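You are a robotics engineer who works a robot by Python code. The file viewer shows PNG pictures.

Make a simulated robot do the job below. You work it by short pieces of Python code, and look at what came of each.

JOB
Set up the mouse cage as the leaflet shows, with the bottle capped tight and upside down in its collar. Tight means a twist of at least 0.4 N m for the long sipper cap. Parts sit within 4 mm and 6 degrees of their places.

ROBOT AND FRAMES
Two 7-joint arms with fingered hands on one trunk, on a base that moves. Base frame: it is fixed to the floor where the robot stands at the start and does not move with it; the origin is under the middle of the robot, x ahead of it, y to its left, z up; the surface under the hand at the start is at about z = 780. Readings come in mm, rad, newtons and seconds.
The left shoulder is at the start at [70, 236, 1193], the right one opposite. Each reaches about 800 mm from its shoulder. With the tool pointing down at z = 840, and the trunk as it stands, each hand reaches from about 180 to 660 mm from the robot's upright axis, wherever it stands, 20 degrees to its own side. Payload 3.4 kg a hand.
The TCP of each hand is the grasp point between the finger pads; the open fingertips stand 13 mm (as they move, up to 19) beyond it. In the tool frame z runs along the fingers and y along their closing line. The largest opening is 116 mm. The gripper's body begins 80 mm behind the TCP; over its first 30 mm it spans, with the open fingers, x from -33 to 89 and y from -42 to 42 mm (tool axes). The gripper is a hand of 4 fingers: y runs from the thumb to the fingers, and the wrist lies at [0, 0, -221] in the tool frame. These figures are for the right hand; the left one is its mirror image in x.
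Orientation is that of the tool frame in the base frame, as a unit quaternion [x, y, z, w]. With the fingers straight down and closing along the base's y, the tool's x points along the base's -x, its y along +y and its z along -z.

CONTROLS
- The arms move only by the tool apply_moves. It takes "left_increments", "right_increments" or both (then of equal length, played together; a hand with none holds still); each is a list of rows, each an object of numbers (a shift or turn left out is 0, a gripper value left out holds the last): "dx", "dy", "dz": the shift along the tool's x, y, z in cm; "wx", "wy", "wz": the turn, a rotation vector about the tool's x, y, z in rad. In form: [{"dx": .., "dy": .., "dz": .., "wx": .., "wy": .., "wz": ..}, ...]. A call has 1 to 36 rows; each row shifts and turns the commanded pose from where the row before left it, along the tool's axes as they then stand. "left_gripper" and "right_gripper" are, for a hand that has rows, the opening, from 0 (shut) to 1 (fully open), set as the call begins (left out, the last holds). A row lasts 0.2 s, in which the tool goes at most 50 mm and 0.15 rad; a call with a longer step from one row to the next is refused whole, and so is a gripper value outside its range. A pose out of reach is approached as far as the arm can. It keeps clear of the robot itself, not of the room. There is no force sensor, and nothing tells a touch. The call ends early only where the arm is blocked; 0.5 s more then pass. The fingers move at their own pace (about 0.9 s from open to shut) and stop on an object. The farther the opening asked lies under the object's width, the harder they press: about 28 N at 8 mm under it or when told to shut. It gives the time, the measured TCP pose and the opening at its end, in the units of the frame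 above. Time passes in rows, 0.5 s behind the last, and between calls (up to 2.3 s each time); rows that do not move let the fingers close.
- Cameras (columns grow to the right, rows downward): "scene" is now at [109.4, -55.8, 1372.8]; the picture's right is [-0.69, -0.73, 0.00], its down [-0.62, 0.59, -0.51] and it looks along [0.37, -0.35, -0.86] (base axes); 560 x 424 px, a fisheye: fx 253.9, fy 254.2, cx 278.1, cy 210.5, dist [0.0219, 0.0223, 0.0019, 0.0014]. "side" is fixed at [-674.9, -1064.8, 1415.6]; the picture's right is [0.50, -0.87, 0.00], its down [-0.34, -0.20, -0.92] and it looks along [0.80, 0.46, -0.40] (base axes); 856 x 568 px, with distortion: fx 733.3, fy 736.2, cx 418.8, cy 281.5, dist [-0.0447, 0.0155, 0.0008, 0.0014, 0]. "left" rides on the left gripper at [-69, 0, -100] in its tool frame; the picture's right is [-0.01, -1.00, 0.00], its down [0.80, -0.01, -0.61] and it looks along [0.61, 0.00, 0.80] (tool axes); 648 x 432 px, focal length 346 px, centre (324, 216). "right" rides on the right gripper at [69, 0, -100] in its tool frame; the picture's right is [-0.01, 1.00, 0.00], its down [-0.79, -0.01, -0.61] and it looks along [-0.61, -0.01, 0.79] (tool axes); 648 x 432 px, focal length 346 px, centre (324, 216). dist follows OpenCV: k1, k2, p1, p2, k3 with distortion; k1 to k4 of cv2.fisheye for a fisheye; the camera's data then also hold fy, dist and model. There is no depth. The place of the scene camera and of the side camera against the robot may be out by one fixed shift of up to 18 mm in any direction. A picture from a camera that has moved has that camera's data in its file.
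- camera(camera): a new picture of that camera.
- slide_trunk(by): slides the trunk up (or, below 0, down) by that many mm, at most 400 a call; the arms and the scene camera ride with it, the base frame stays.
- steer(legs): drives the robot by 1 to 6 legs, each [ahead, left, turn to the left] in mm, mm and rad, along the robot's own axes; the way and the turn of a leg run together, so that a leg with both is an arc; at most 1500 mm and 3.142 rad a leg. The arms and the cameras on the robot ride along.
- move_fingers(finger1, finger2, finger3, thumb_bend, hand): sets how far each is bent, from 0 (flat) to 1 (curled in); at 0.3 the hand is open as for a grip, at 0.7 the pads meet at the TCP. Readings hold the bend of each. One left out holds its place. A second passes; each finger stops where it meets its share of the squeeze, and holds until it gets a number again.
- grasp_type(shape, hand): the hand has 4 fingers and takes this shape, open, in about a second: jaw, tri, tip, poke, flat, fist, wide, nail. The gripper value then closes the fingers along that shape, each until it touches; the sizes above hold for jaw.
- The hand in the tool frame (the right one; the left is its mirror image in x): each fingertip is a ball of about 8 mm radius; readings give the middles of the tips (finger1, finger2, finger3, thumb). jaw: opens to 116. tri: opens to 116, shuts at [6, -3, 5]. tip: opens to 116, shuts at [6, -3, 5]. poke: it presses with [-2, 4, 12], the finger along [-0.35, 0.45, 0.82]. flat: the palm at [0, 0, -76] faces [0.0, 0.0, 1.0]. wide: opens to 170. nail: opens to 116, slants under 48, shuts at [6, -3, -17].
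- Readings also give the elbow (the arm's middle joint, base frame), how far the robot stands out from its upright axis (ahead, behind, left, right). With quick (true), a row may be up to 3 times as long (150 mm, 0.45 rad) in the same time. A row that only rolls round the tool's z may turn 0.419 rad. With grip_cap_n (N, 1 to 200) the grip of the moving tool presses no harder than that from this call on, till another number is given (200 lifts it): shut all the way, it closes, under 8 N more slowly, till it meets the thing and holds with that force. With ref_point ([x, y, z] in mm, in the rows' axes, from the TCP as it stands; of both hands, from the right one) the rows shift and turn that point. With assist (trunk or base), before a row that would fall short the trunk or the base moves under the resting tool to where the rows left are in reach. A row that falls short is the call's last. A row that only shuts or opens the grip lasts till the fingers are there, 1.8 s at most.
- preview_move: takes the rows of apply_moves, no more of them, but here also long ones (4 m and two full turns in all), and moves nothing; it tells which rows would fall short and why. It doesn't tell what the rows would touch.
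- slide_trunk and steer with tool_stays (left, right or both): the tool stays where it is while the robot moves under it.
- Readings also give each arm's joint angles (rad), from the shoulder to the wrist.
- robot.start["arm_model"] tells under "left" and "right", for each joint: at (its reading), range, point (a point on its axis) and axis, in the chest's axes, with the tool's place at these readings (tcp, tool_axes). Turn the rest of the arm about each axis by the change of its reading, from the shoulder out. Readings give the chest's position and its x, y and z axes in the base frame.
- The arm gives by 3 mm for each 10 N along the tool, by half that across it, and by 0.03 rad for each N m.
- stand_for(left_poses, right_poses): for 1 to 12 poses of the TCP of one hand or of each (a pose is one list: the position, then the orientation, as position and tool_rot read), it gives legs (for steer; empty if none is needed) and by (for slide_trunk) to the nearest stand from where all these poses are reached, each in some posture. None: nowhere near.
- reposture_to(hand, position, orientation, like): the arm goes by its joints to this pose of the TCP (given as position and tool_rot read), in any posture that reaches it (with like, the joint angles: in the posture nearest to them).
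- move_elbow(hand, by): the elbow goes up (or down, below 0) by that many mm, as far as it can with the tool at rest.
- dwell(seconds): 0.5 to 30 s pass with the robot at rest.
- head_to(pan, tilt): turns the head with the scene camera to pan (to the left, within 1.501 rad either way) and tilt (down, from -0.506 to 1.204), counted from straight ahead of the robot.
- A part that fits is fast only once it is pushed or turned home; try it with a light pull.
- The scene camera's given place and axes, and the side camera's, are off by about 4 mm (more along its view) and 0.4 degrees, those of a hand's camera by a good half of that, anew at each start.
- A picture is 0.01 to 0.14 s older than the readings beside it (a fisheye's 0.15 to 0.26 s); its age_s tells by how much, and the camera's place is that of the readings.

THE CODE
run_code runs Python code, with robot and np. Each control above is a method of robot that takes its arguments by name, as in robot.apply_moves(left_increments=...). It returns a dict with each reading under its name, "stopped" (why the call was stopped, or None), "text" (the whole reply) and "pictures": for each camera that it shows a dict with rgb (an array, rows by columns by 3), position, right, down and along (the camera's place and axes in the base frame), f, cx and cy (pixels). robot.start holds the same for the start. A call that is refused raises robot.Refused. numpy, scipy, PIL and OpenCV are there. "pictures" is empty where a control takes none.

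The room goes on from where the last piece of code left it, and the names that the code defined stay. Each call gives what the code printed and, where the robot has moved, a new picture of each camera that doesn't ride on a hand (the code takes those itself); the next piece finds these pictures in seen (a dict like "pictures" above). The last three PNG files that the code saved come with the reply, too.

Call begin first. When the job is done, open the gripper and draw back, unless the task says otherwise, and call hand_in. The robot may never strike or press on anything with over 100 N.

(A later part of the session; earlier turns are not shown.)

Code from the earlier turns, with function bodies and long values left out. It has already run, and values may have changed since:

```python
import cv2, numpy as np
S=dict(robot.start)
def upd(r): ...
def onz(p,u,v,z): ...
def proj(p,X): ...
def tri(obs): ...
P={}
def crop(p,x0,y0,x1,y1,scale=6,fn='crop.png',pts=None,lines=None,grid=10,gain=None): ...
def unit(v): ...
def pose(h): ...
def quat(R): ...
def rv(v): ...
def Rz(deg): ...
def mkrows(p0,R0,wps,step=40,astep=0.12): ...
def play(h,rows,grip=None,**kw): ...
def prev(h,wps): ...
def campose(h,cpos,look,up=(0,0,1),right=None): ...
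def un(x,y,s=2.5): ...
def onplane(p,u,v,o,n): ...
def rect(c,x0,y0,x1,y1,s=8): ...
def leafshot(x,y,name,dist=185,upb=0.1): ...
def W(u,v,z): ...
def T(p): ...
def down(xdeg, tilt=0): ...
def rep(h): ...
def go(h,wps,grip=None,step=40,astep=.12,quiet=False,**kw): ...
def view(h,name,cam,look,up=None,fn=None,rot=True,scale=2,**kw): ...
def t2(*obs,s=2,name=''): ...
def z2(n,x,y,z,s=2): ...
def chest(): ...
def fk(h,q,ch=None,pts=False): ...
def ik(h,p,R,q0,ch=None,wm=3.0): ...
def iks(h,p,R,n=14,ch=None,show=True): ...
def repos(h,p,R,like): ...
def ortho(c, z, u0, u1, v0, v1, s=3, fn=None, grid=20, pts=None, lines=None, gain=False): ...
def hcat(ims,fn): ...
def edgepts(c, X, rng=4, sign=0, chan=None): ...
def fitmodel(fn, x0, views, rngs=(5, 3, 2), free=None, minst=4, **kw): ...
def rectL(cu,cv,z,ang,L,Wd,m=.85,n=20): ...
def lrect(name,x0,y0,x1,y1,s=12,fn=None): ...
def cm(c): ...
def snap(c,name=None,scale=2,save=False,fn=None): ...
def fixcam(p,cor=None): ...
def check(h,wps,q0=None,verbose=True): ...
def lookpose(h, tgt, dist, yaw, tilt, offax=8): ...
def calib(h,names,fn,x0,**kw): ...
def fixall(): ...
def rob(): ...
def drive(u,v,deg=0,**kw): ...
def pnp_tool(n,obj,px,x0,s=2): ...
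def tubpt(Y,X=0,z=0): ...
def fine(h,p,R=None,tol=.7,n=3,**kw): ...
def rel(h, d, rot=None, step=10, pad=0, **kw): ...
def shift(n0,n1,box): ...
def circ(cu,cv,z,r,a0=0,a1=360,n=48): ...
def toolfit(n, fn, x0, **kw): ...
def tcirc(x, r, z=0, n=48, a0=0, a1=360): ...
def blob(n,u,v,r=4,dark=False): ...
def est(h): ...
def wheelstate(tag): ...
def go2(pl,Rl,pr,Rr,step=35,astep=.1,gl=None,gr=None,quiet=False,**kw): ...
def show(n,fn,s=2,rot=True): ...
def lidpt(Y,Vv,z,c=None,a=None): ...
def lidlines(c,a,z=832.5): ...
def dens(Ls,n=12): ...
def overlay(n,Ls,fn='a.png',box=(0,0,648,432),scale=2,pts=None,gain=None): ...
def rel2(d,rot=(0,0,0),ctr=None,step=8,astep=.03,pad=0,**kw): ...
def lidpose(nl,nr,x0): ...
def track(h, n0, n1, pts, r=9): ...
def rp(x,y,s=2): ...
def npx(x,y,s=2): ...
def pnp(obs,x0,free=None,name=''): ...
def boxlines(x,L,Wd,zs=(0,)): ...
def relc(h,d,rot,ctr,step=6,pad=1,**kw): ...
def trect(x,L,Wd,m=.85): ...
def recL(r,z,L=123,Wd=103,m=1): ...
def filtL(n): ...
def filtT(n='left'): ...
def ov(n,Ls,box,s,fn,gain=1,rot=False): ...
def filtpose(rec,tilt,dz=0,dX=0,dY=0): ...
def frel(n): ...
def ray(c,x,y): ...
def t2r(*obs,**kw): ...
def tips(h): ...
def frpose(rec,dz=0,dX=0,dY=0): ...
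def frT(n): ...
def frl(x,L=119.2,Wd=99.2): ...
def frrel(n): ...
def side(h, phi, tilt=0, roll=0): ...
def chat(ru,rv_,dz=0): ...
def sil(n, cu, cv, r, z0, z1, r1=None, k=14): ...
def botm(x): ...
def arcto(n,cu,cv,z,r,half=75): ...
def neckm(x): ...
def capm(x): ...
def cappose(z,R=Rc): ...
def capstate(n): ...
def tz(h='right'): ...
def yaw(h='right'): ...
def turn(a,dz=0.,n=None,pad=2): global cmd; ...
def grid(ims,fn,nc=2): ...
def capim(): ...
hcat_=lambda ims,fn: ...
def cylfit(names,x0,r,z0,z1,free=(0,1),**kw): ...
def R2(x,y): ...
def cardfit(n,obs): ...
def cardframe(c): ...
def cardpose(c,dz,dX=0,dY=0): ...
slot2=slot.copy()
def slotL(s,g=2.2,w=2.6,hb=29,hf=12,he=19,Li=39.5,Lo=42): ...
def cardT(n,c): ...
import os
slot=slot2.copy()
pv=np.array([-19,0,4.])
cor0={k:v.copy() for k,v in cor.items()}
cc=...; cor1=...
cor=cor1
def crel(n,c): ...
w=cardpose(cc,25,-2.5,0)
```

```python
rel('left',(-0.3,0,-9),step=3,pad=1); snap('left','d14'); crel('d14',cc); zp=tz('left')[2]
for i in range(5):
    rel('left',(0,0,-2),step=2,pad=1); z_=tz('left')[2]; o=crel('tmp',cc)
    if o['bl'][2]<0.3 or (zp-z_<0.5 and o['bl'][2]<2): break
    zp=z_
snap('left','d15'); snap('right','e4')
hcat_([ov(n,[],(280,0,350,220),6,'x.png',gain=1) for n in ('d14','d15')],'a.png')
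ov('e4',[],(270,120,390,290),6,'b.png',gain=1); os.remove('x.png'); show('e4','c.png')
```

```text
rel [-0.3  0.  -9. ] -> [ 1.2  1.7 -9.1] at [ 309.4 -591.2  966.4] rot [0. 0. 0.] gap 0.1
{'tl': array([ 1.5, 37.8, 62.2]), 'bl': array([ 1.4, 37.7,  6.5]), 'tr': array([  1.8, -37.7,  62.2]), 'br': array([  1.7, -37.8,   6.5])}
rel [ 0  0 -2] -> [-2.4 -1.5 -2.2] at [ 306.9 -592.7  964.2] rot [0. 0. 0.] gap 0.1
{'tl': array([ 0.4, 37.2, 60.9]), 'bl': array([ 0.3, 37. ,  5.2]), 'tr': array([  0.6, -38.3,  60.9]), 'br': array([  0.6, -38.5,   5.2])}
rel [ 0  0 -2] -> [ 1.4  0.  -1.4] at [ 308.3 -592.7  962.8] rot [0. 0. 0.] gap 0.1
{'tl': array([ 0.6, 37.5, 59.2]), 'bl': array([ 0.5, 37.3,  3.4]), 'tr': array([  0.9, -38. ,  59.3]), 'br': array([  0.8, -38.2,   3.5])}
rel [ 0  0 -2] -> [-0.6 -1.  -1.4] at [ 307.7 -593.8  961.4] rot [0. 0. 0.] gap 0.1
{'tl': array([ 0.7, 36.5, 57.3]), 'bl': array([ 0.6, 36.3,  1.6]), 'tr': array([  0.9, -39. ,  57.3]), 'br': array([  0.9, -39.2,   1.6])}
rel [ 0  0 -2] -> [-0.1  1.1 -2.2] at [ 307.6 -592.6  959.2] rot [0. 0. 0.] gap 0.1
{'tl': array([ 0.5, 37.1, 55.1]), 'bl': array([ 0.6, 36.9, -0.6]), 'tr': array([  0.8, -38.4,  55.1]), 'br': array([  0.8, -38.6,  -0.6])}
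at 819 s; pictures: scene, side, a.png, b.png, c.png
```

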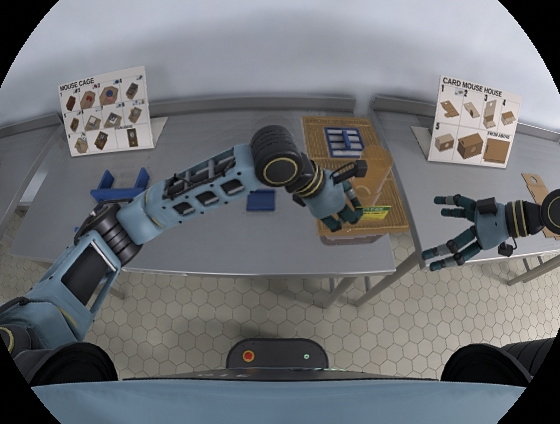

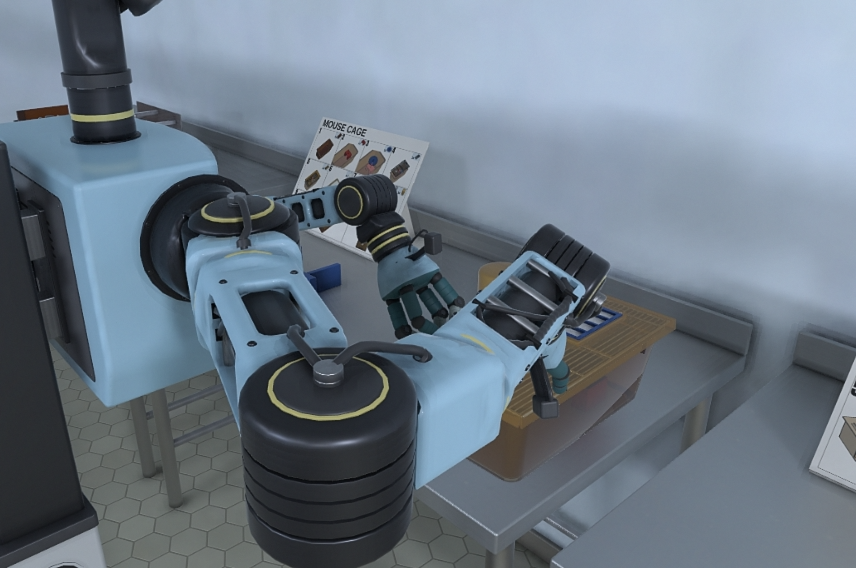

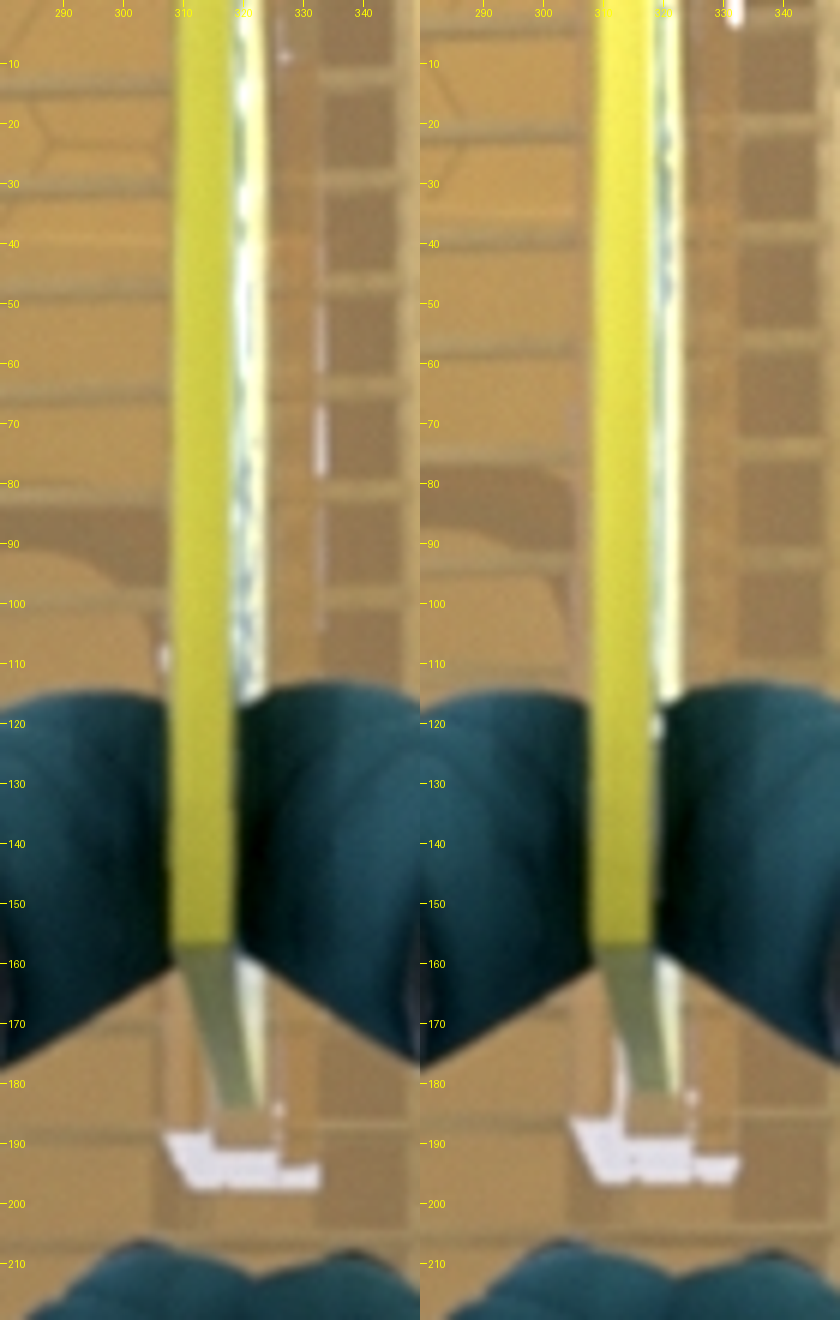

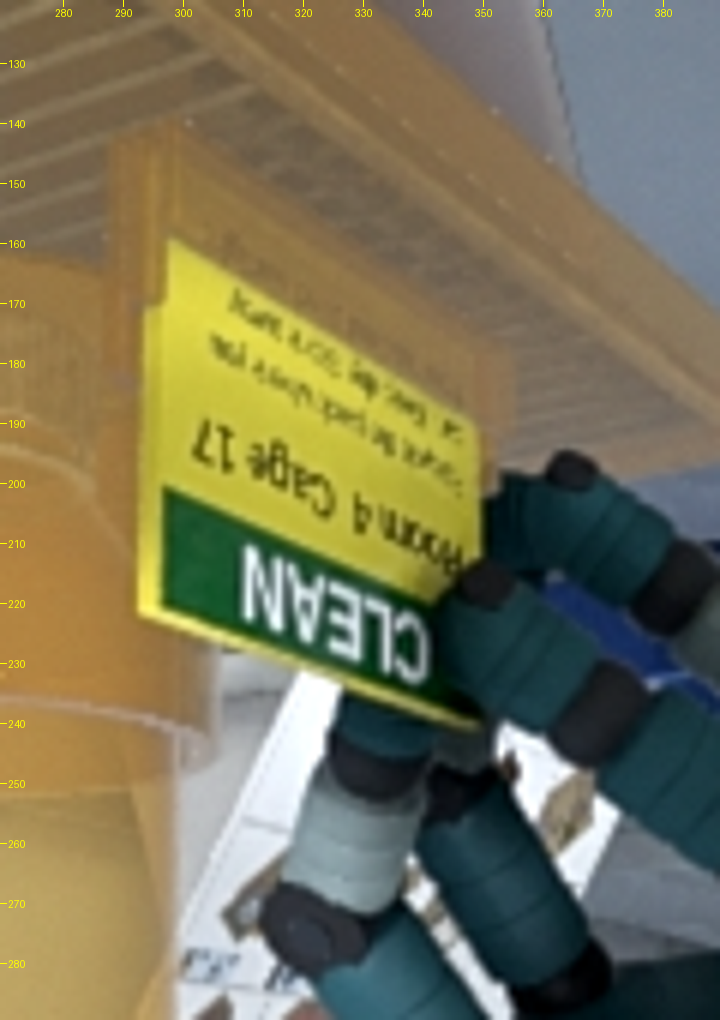

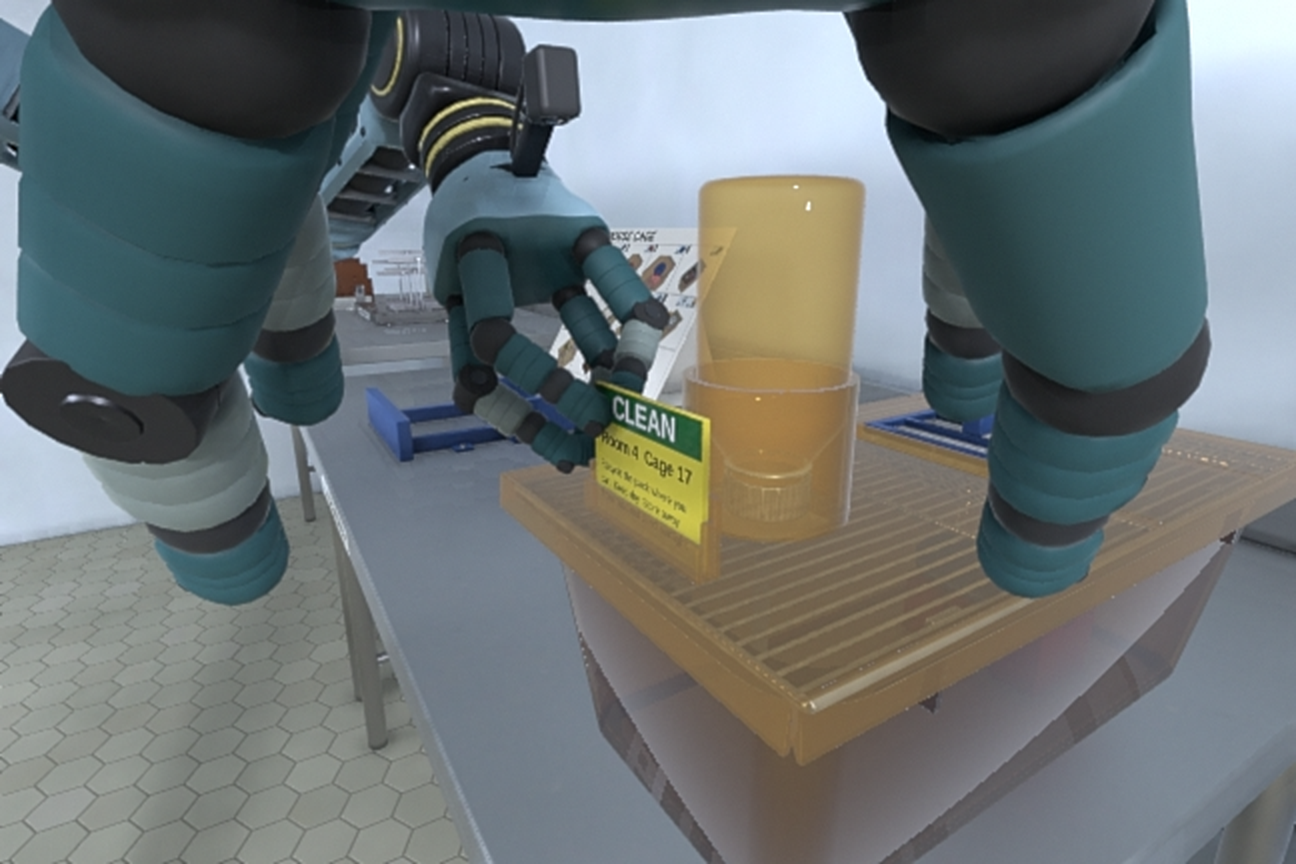

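```python
rel('left',(0.5,0,0),pad=1)
play('left',[dict(dx=0)]*5,0.12); rep('left'); print(S['left_fingertips'])
snap('left','d16'); snap('right','e5')
rel('left',(0.8,0,0),pad=0)
play('left',[dict(dz=-.6)]*5+[dict(dz=-1.5)]*3+[dict(dx=0)]); rep('left')
snap('left','d17'); snap('right','e6')
hcat_([ov(n,[],(280,0,350,220),6,'x.png',gain=1) for n in ('d16','d17')],'a.png')
hcat_([ov(n,[],(270,120,390,290),6,'x.png',gain=1) for n in('e5','e6')],'b.png'); os.remove('x.png')
```

```text
rel [0.5 0.  0. ] -> [ 0.   0.  -0.2] at [ 307.6 -592.6  959. ] rot [0. 0. 0.] gap 0.1
left T [ 307.7 -592.6  959.1] x [-0.008  0.751 -0.66 ] z [ 0.044 -0.66  -0.75 ] gap 15.2 q [ 0.95  0.27 -1.16  1.82  1.15 -1.18  1.35] elb [ 202. -166. 1042.]
[[-19.4, 14.9, 4.7], [19.3, 15.1, 5.0], [17.9, -14.8, 5.2], [-19.1, -16.0, 4.3]]
rel [0.8 0.  0. ] -> [ 0.6 -0.  -1.3] at [ 308.4 -592.6  957.8] rot [0. 0. 0.] gap 15.2
left T [ 304.7 -543.8 1012.6] x [-0.01   0.75  -0.661] z [ 0.046 -0.66  -0.749] gap 15.2 q [ 1.02  0.41 -1.05  1.98  1.29 -1.28  1.38] elb [ 203. -128. 1064.]
at 823 s; pictures: scene, side, a.png, b.png
```

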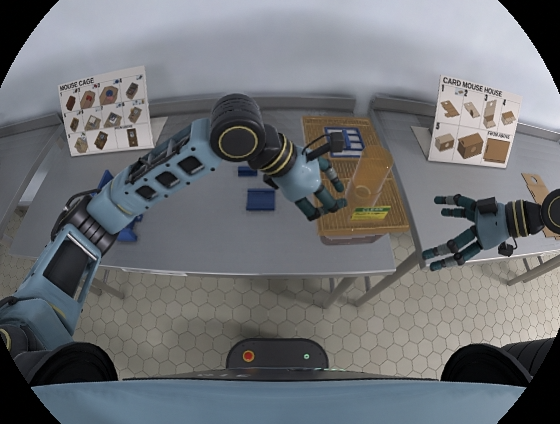

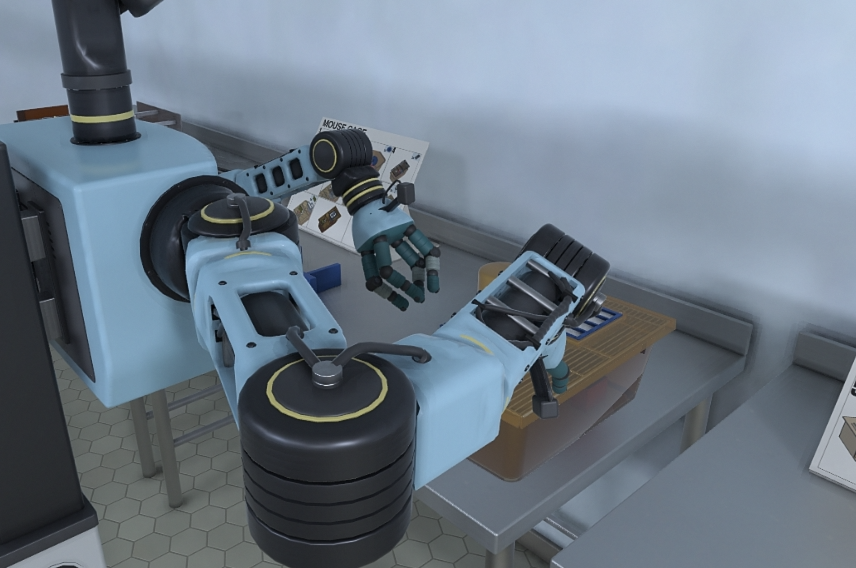

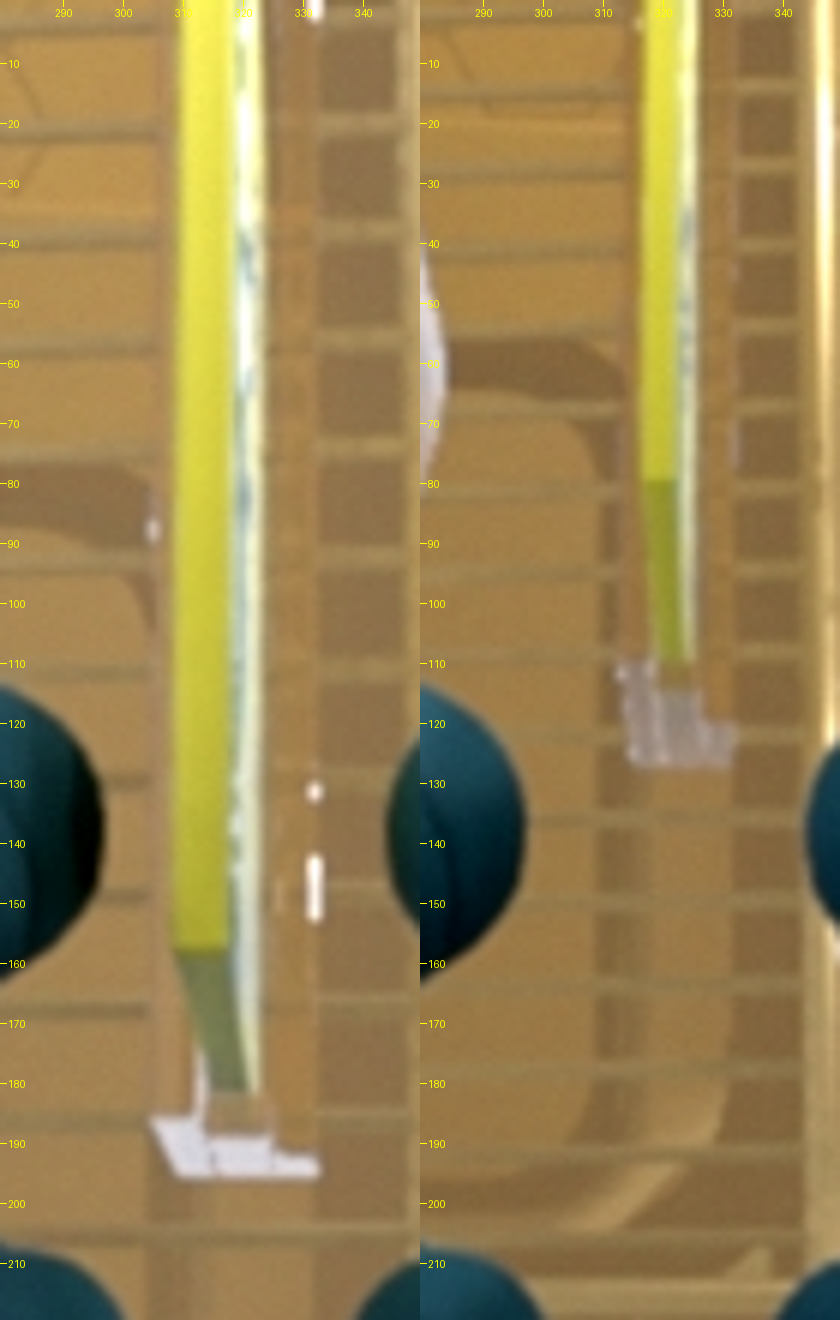

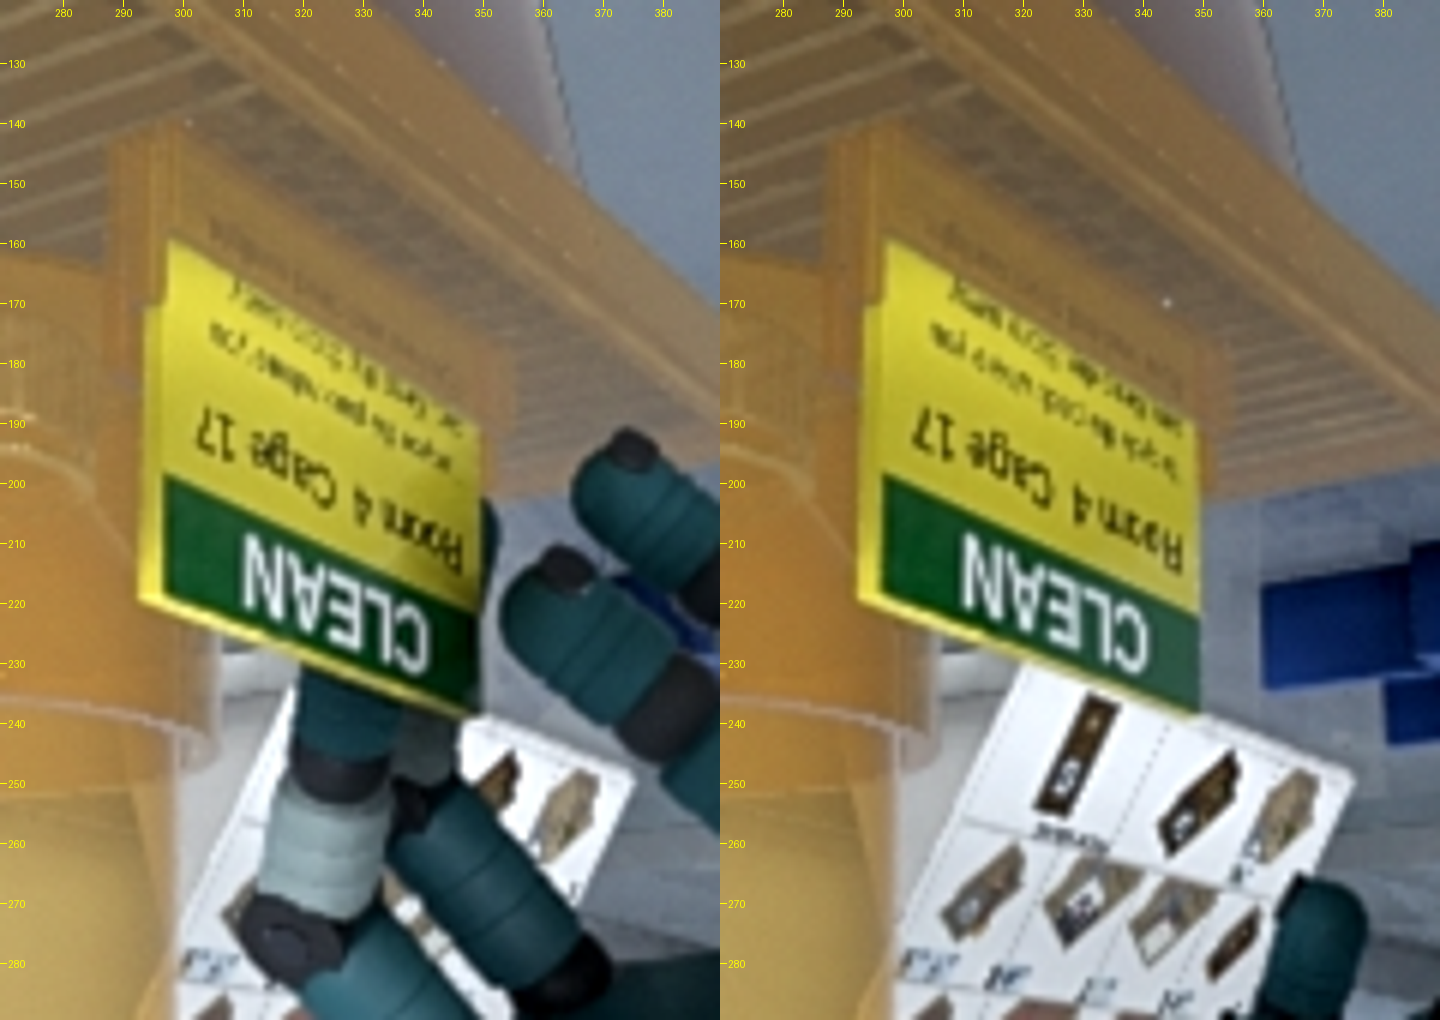

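```python
import inspect
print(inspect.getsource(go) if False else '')
rep('left'); rep('right')
pl,Rl=pose('left'); pr,Rr=pose('right')
print(T(pl),T(pr))
print(check('left',[(W(315,-470,1040),Rl),(W(330,-350,1080),Rl)]))
print(check('right',[(W(280,-850,1060),down(220))]))
```

```text
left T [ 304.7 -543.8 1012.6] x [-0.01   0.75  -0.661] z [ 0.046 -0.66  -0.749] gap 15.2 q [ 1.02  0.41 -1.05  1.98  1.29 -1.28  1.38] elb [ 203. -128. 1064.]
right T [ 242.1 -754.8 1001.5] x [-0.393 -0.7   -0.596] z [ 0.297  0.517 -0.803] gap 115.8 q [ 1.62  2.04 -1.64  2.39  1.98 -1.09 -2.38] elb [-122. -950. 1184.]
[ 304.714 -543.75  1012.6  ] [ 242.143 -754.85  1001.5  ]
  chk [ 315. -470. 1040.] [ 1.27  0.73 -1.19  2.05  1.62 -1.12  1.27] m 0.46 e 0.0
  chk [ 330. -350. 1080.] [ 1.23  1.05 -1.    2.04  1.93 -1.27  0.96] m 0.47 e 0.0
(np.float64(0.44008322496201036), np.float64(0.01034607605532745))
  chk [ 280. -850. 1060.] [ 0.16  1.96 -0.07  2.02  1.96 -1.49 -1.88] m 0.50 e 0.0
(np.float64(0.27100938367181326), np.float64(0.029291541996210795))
at 823 s; pictures: none, as the robot has not moved
```

```python
go('left',[(W(315,-470,1040),Rl),(W(330,-350,1080),Rl)])
rep('left')
go('right',[(W(280,-850,1060),down(220))])
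rep('right')
```

```text
err [2.4 0.2 2.2] [0. 0. 0.] left T [ 332.4 -349.8 1082.2] x [-0.01   0.75  -0.661] z [ 0.046 -0.66  -0.749] gap 15.2 q [ 0.96  0.92 -0.65  2.04  1.78 -1.46  1.01] elb [ 134.  -12. 1101.]
left T [ 332.4 -349.8 1082.2] x [-0.01   0.75  -0.661] z [ 0.046 -0.66  -0.749] gap 15.2 q [ 0.96  0.92 -0.65  2.04  1.78 -1.46  1.01] elb [ 134.  -12. 1101.]
err [-0.3 -0.5  0.3] [ 0.07 -0.36  0.12] right T [ 279.7 -850.5 1060.3] x [-0.765 -0.644 -0.006] z [ 0.006  0.001 -1.   ] gap 115.8 q [ 1.59  1.57 -1.28  2.03  1.71 -1.83 -1.78] elb [   6. -960. 1198.]
right T [ 279.7 -850.5 1060.3] x [-0.765 -0.644 -0.006] z [ 0.006  0.001 -1.   ] gap 115.8 q [ 1.59  1.57 -1.28  2.03  1.71 -1.83 -1.78] elb [   6. -960. 1198.]
at 828 s; pictures: scene, side
```

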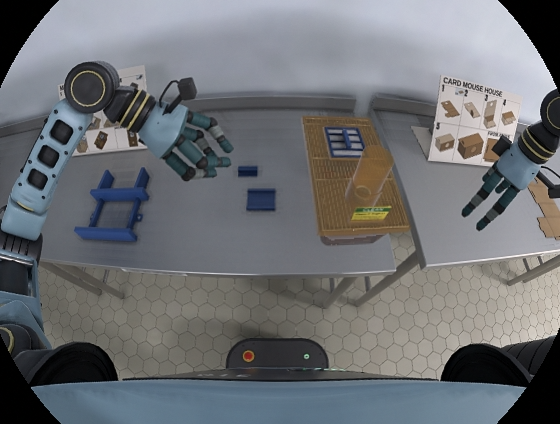

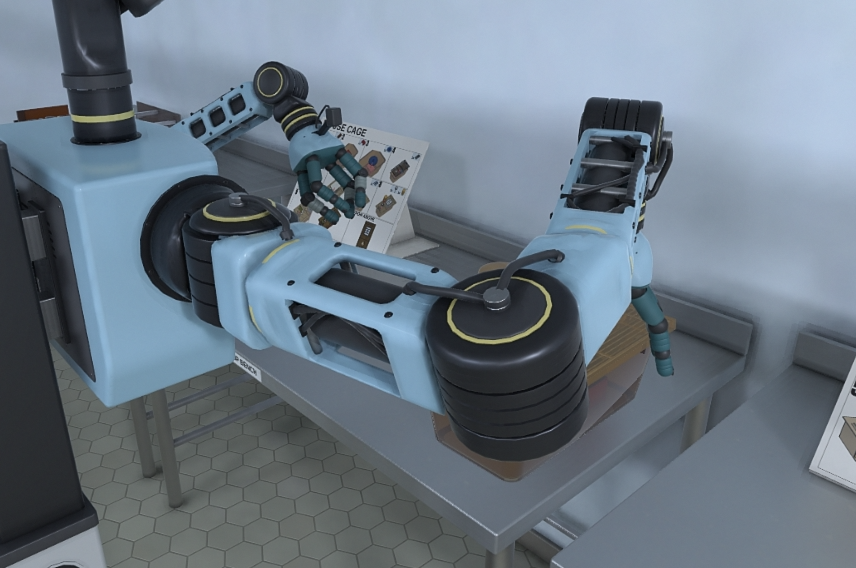

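```python
r=robot.apply_moves(left_increments=[{"dx":0}]*3,left_gripper=1.0); upd(r)
from PIL import Image
p=robot.camera(camera='scene')['pictures']['scene']
im=Image.fromarray(p['rgb']).crop((280,95,440,265)).resize((960,1020),Image.LANCZOS); im.save('fin_scene.png')
p=robot.camera(camera='left')['pictures']['left']
Image.fromarray(p['rgb']).resize((1296,864),Image.LANCZOS).save('fin_left.png')
p=robot.camera(camera='right')['pictures']['right']
Image.fromarray(p['rgb']).resize((1296,864),Image.LANCZOS).save('fin_right.png')
import os,glob
print(sorted(glob.glob('*.png'),key=os.path.getmtime)[:60], os.getcwd())
```

```text
['leaf0.png', 'left.png', 'right.png', 't.png', 'c.png', 'a.png', 'b.png', 'fin_scene.png', 'fin_left.png', 'fin_right.png'] /workdir/runs/start0
at 829 s; pictures: scene, side, fin_scene.png, fin_left.png, fin_right.png
```

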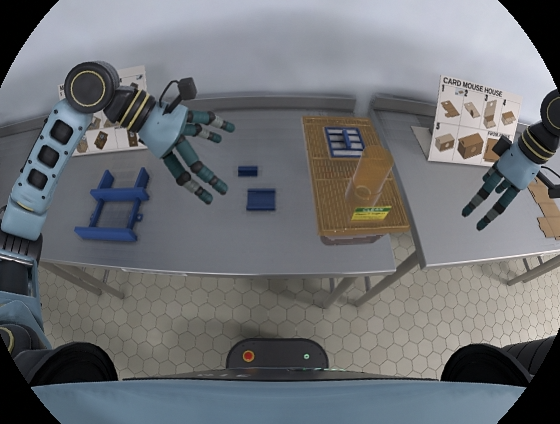

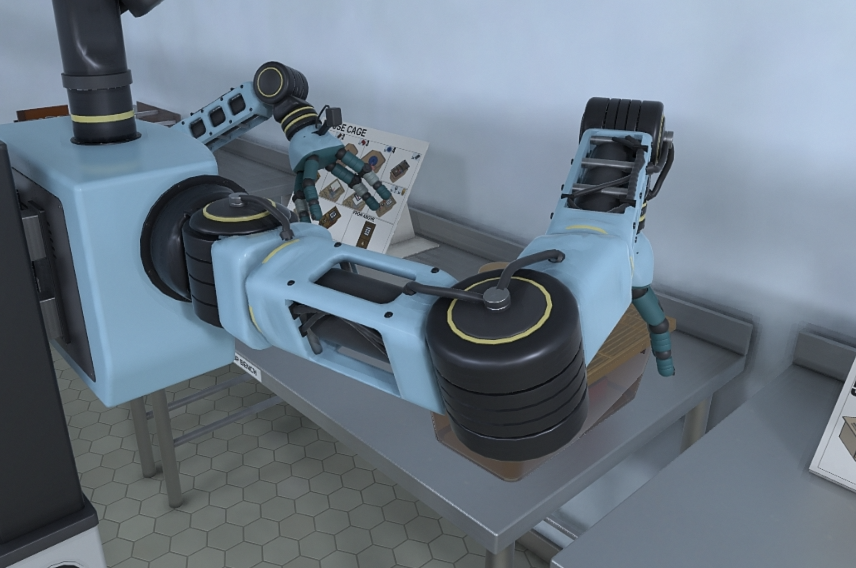

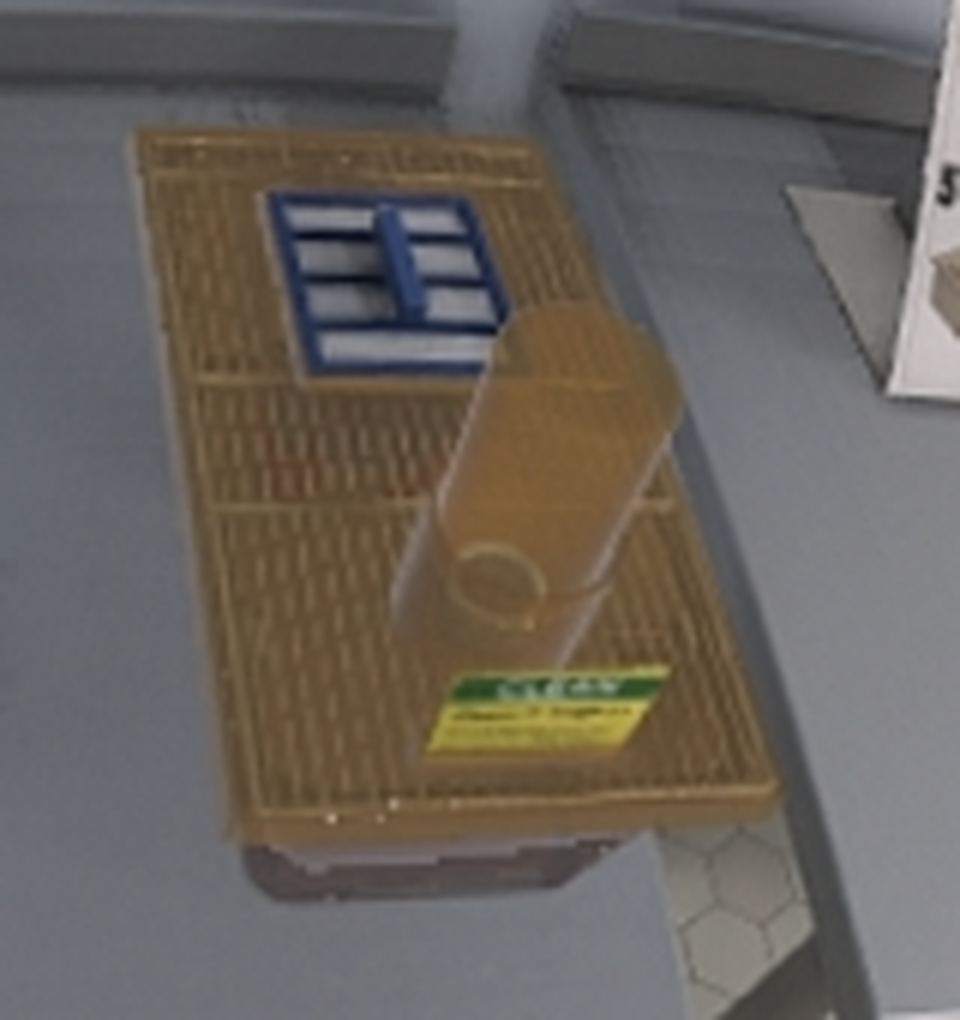

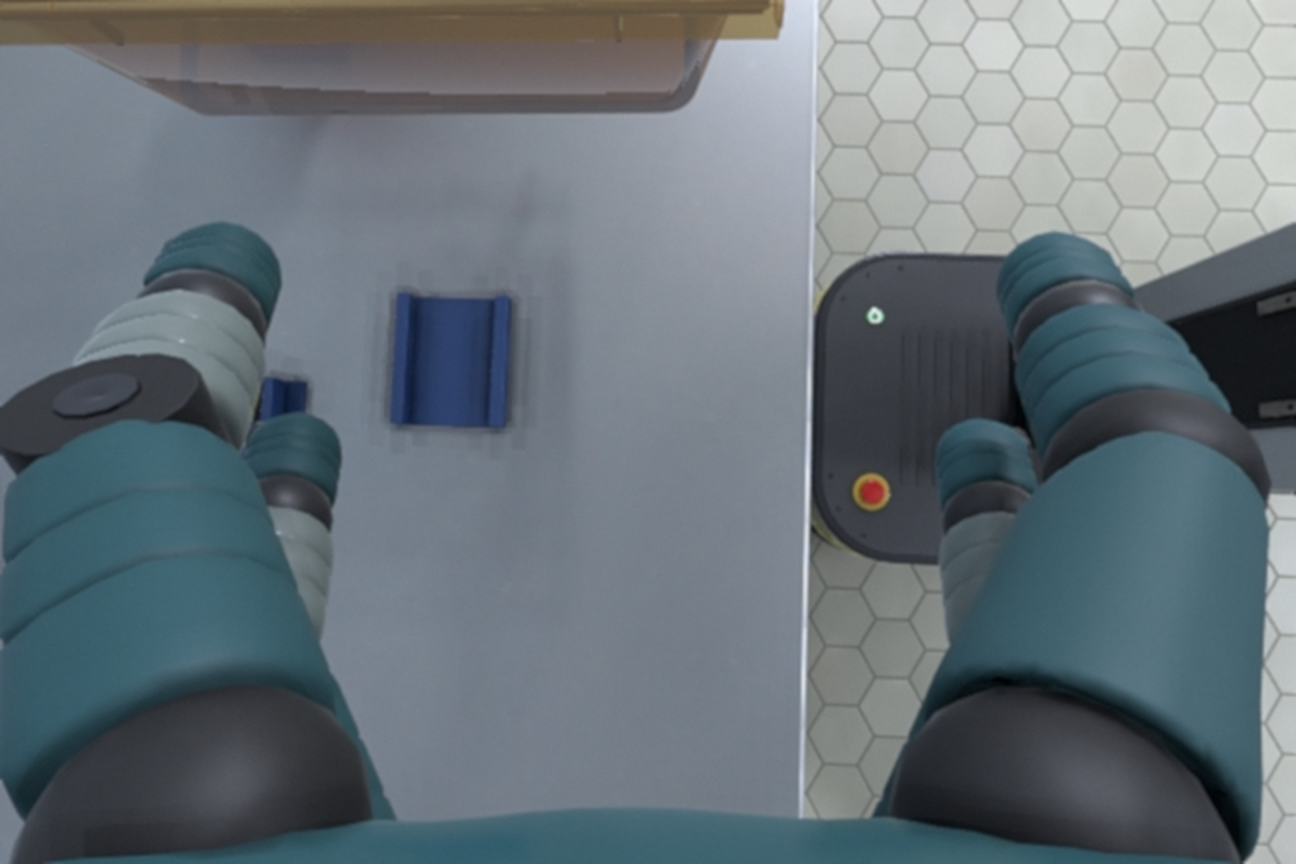

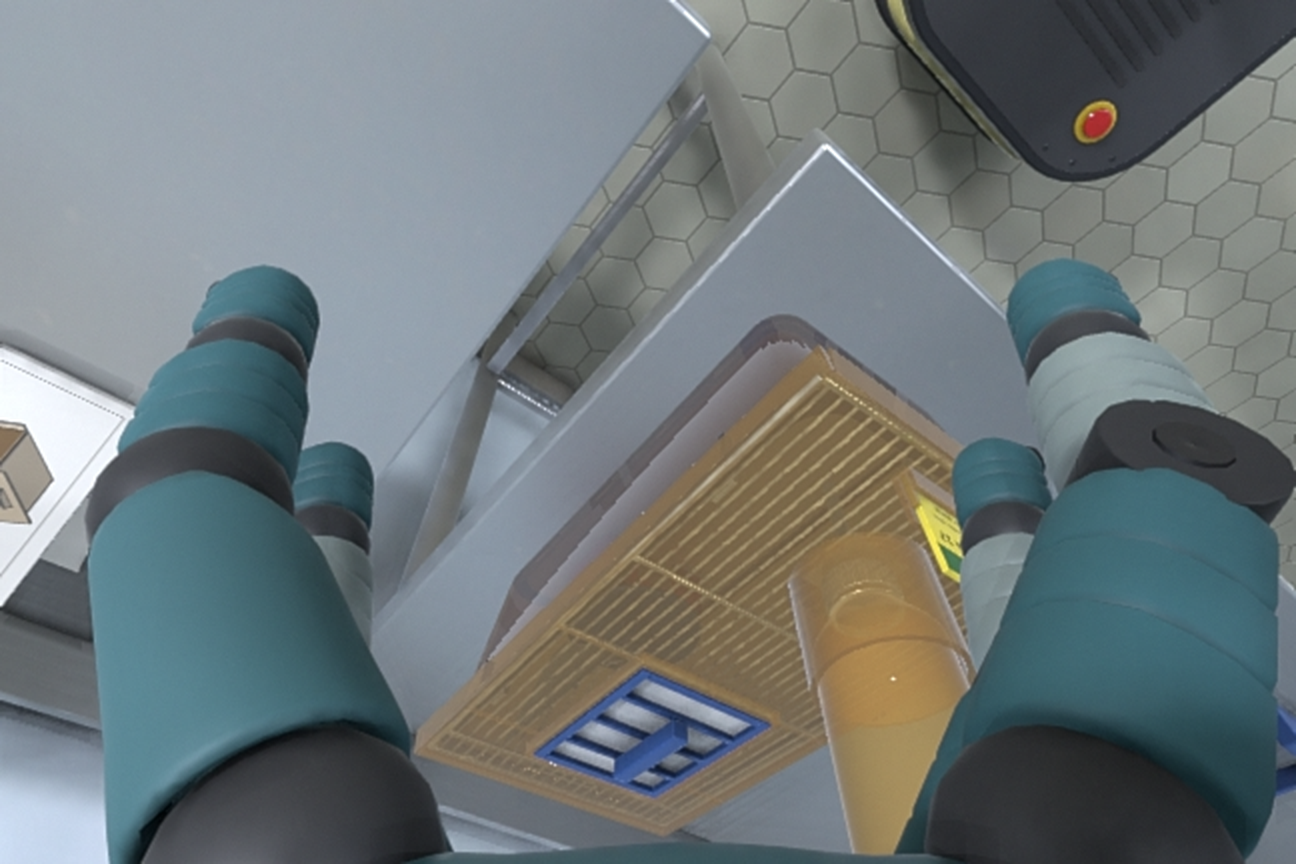

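View /workdir/runs/start0/leaf0.png

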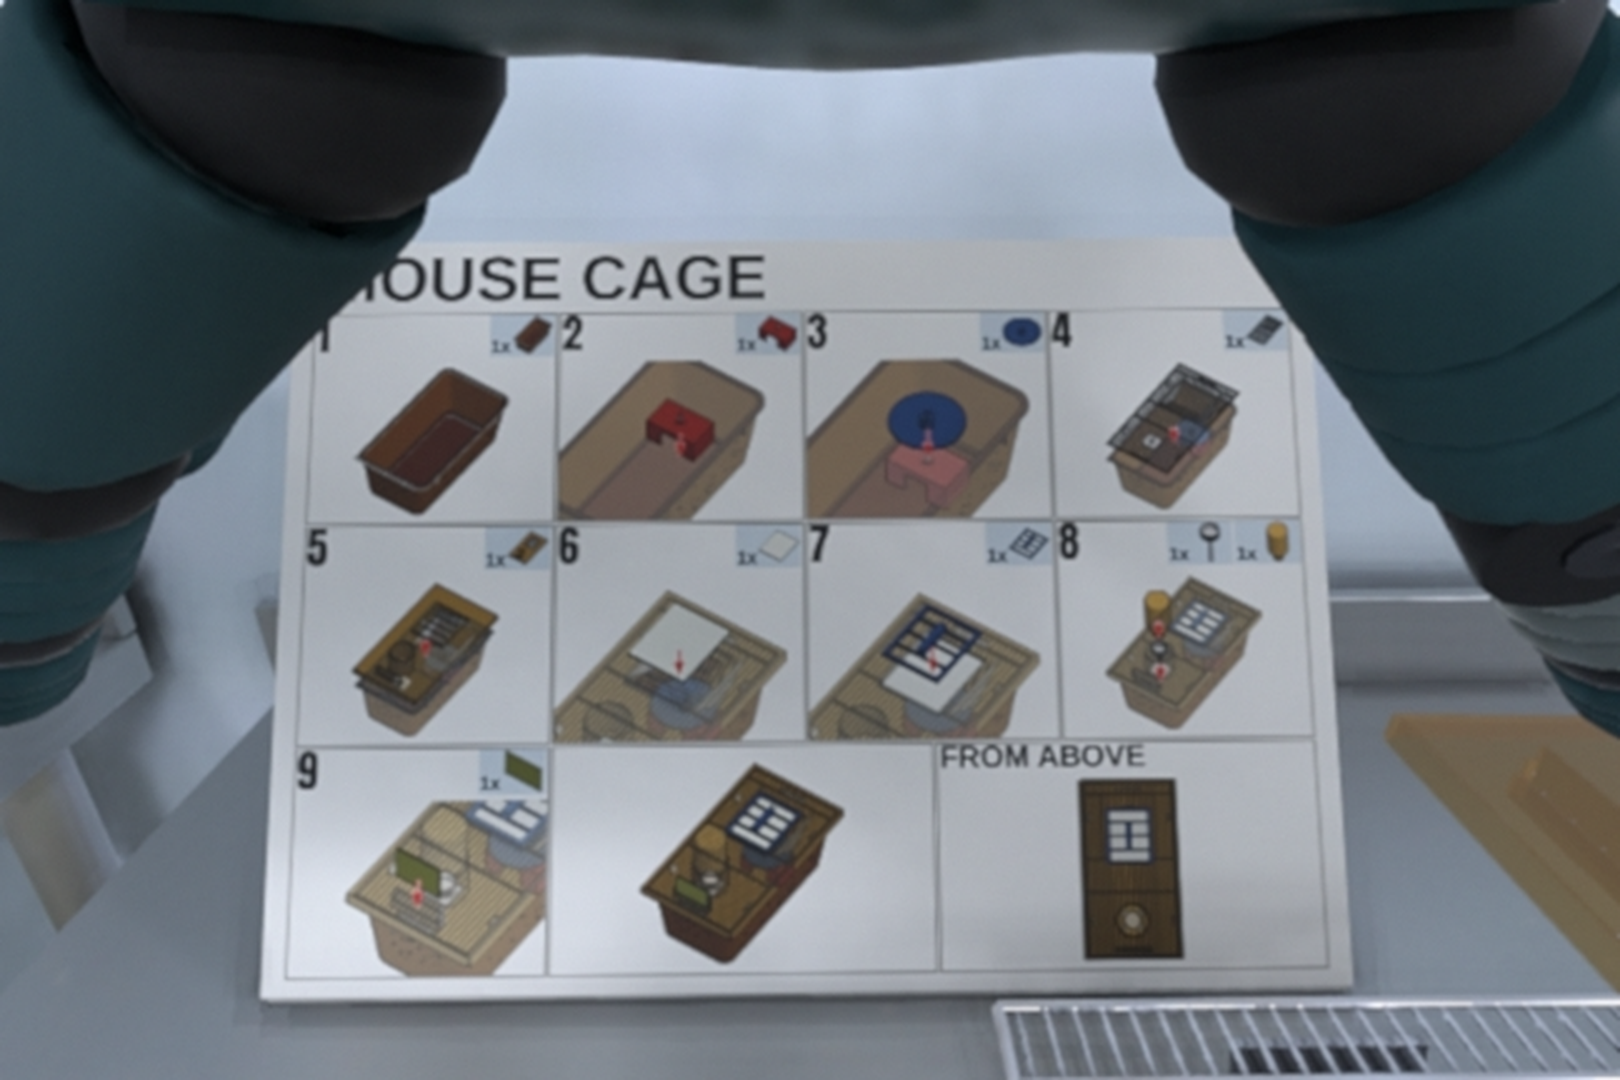

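```python
a=robot.camera(camera='right')['pictures']['right']['rgb'].astype(float)
r=robot.dwell(seconds=5); upd(r)
b=robot.camera(camera='right')['pictures']['right']['rgb'].astype(float)
import cv2
d=np.abs(cv2.GaussianBlur(a,(0,0),1.5)-cv2.GaussianBlur(b,(0,0),1.5)).max(2)
print('diff mean/max',d.mean(),d[150:,200:500].max())
rep('left'); rep('right')
```

```text
diff mean/max 7.17607274756603 26.509987185367365
left T [ 332.5 -349.9 1082. ] x [-0.009  0.749 -0.662] z [ 0.043 -0.661 -0.749] gap 115.2 q [ 0.96  0.92 -0.65  2.04  1.78 -1.46  1.02] elb [ 134.  -12. 1101.]
right T [ 281.  -851.5 1060.4] x [-0.765 -0.644 -0.006] z [ 0.005  0.003 -1.   ] gap 115.8 q [ 1.59  1.57 -1.28  2.03  1.71 -1.84 -1.78] elb [   6. -960. 1198.]
at 834 s; pictures: scene, side
```

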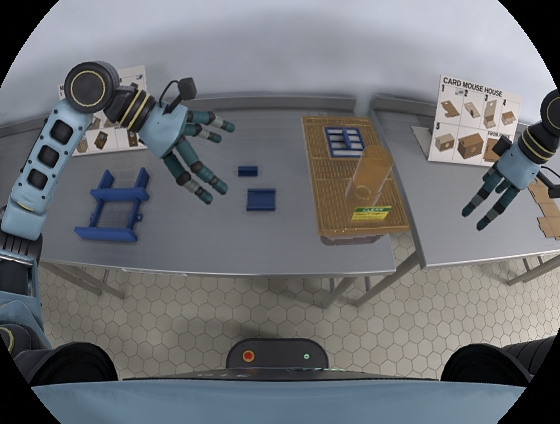

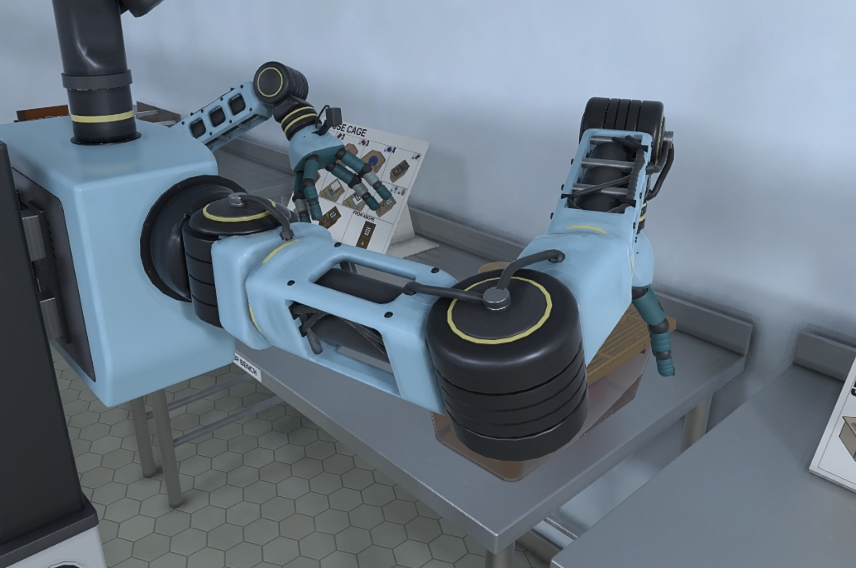

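```python
A=cv2.GaussianBlur(a,(0,0),1.5);B=cv2.GaussianBlur(b,(0,0),1.5)
for c in range(3):
    k=np.polyfit(A[...,c].ravel(),B[...,c].ravel(),1); print(k); A[...,c]=np.polyval(k,A[...,c])
d=np.abs(A-B).max(2); print(d.mean(), d[150:,200:500].max(), np.percentile(d[150:,200:500],99))
Image.fromarray(np.hstack([a[150:,200:520],b[150:,200:520]]).astype(np.uint8)).resize((1280,564),Image.LANCZOS).save('a.png')
```

```text
[1.055 0.801]
[1.055 0.812]
[1.055 0.786]
0.4947446421437382 20.738585439911787 1.7805894681422656
at 834 s; pictures: a.png
```

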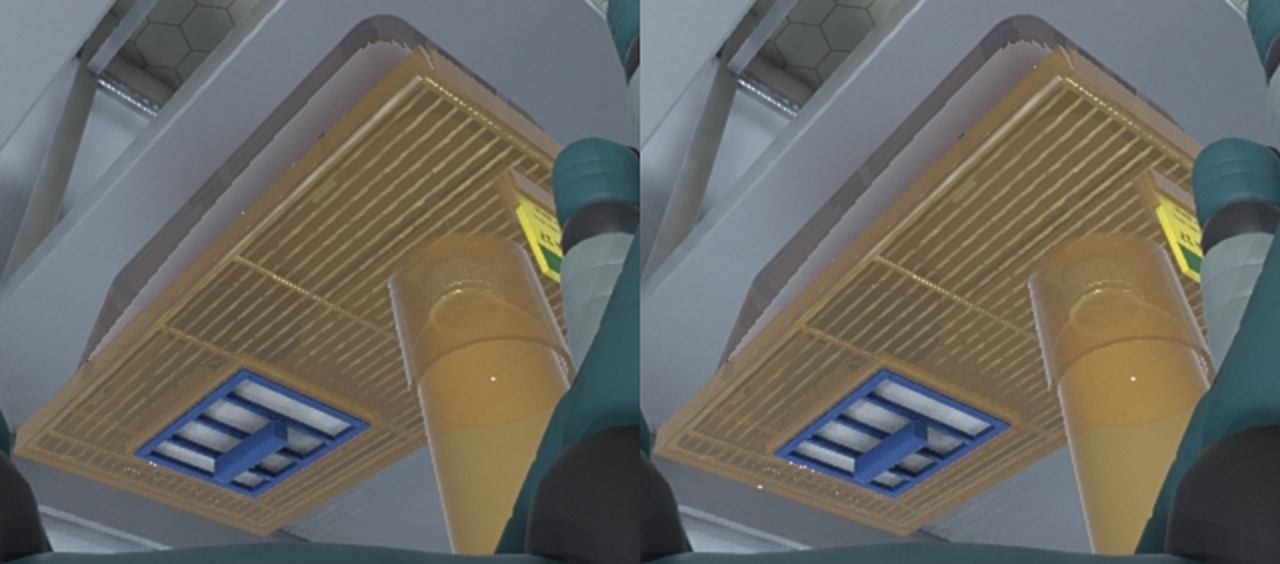

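Request:
hand_in()

```text
Handed in.
```

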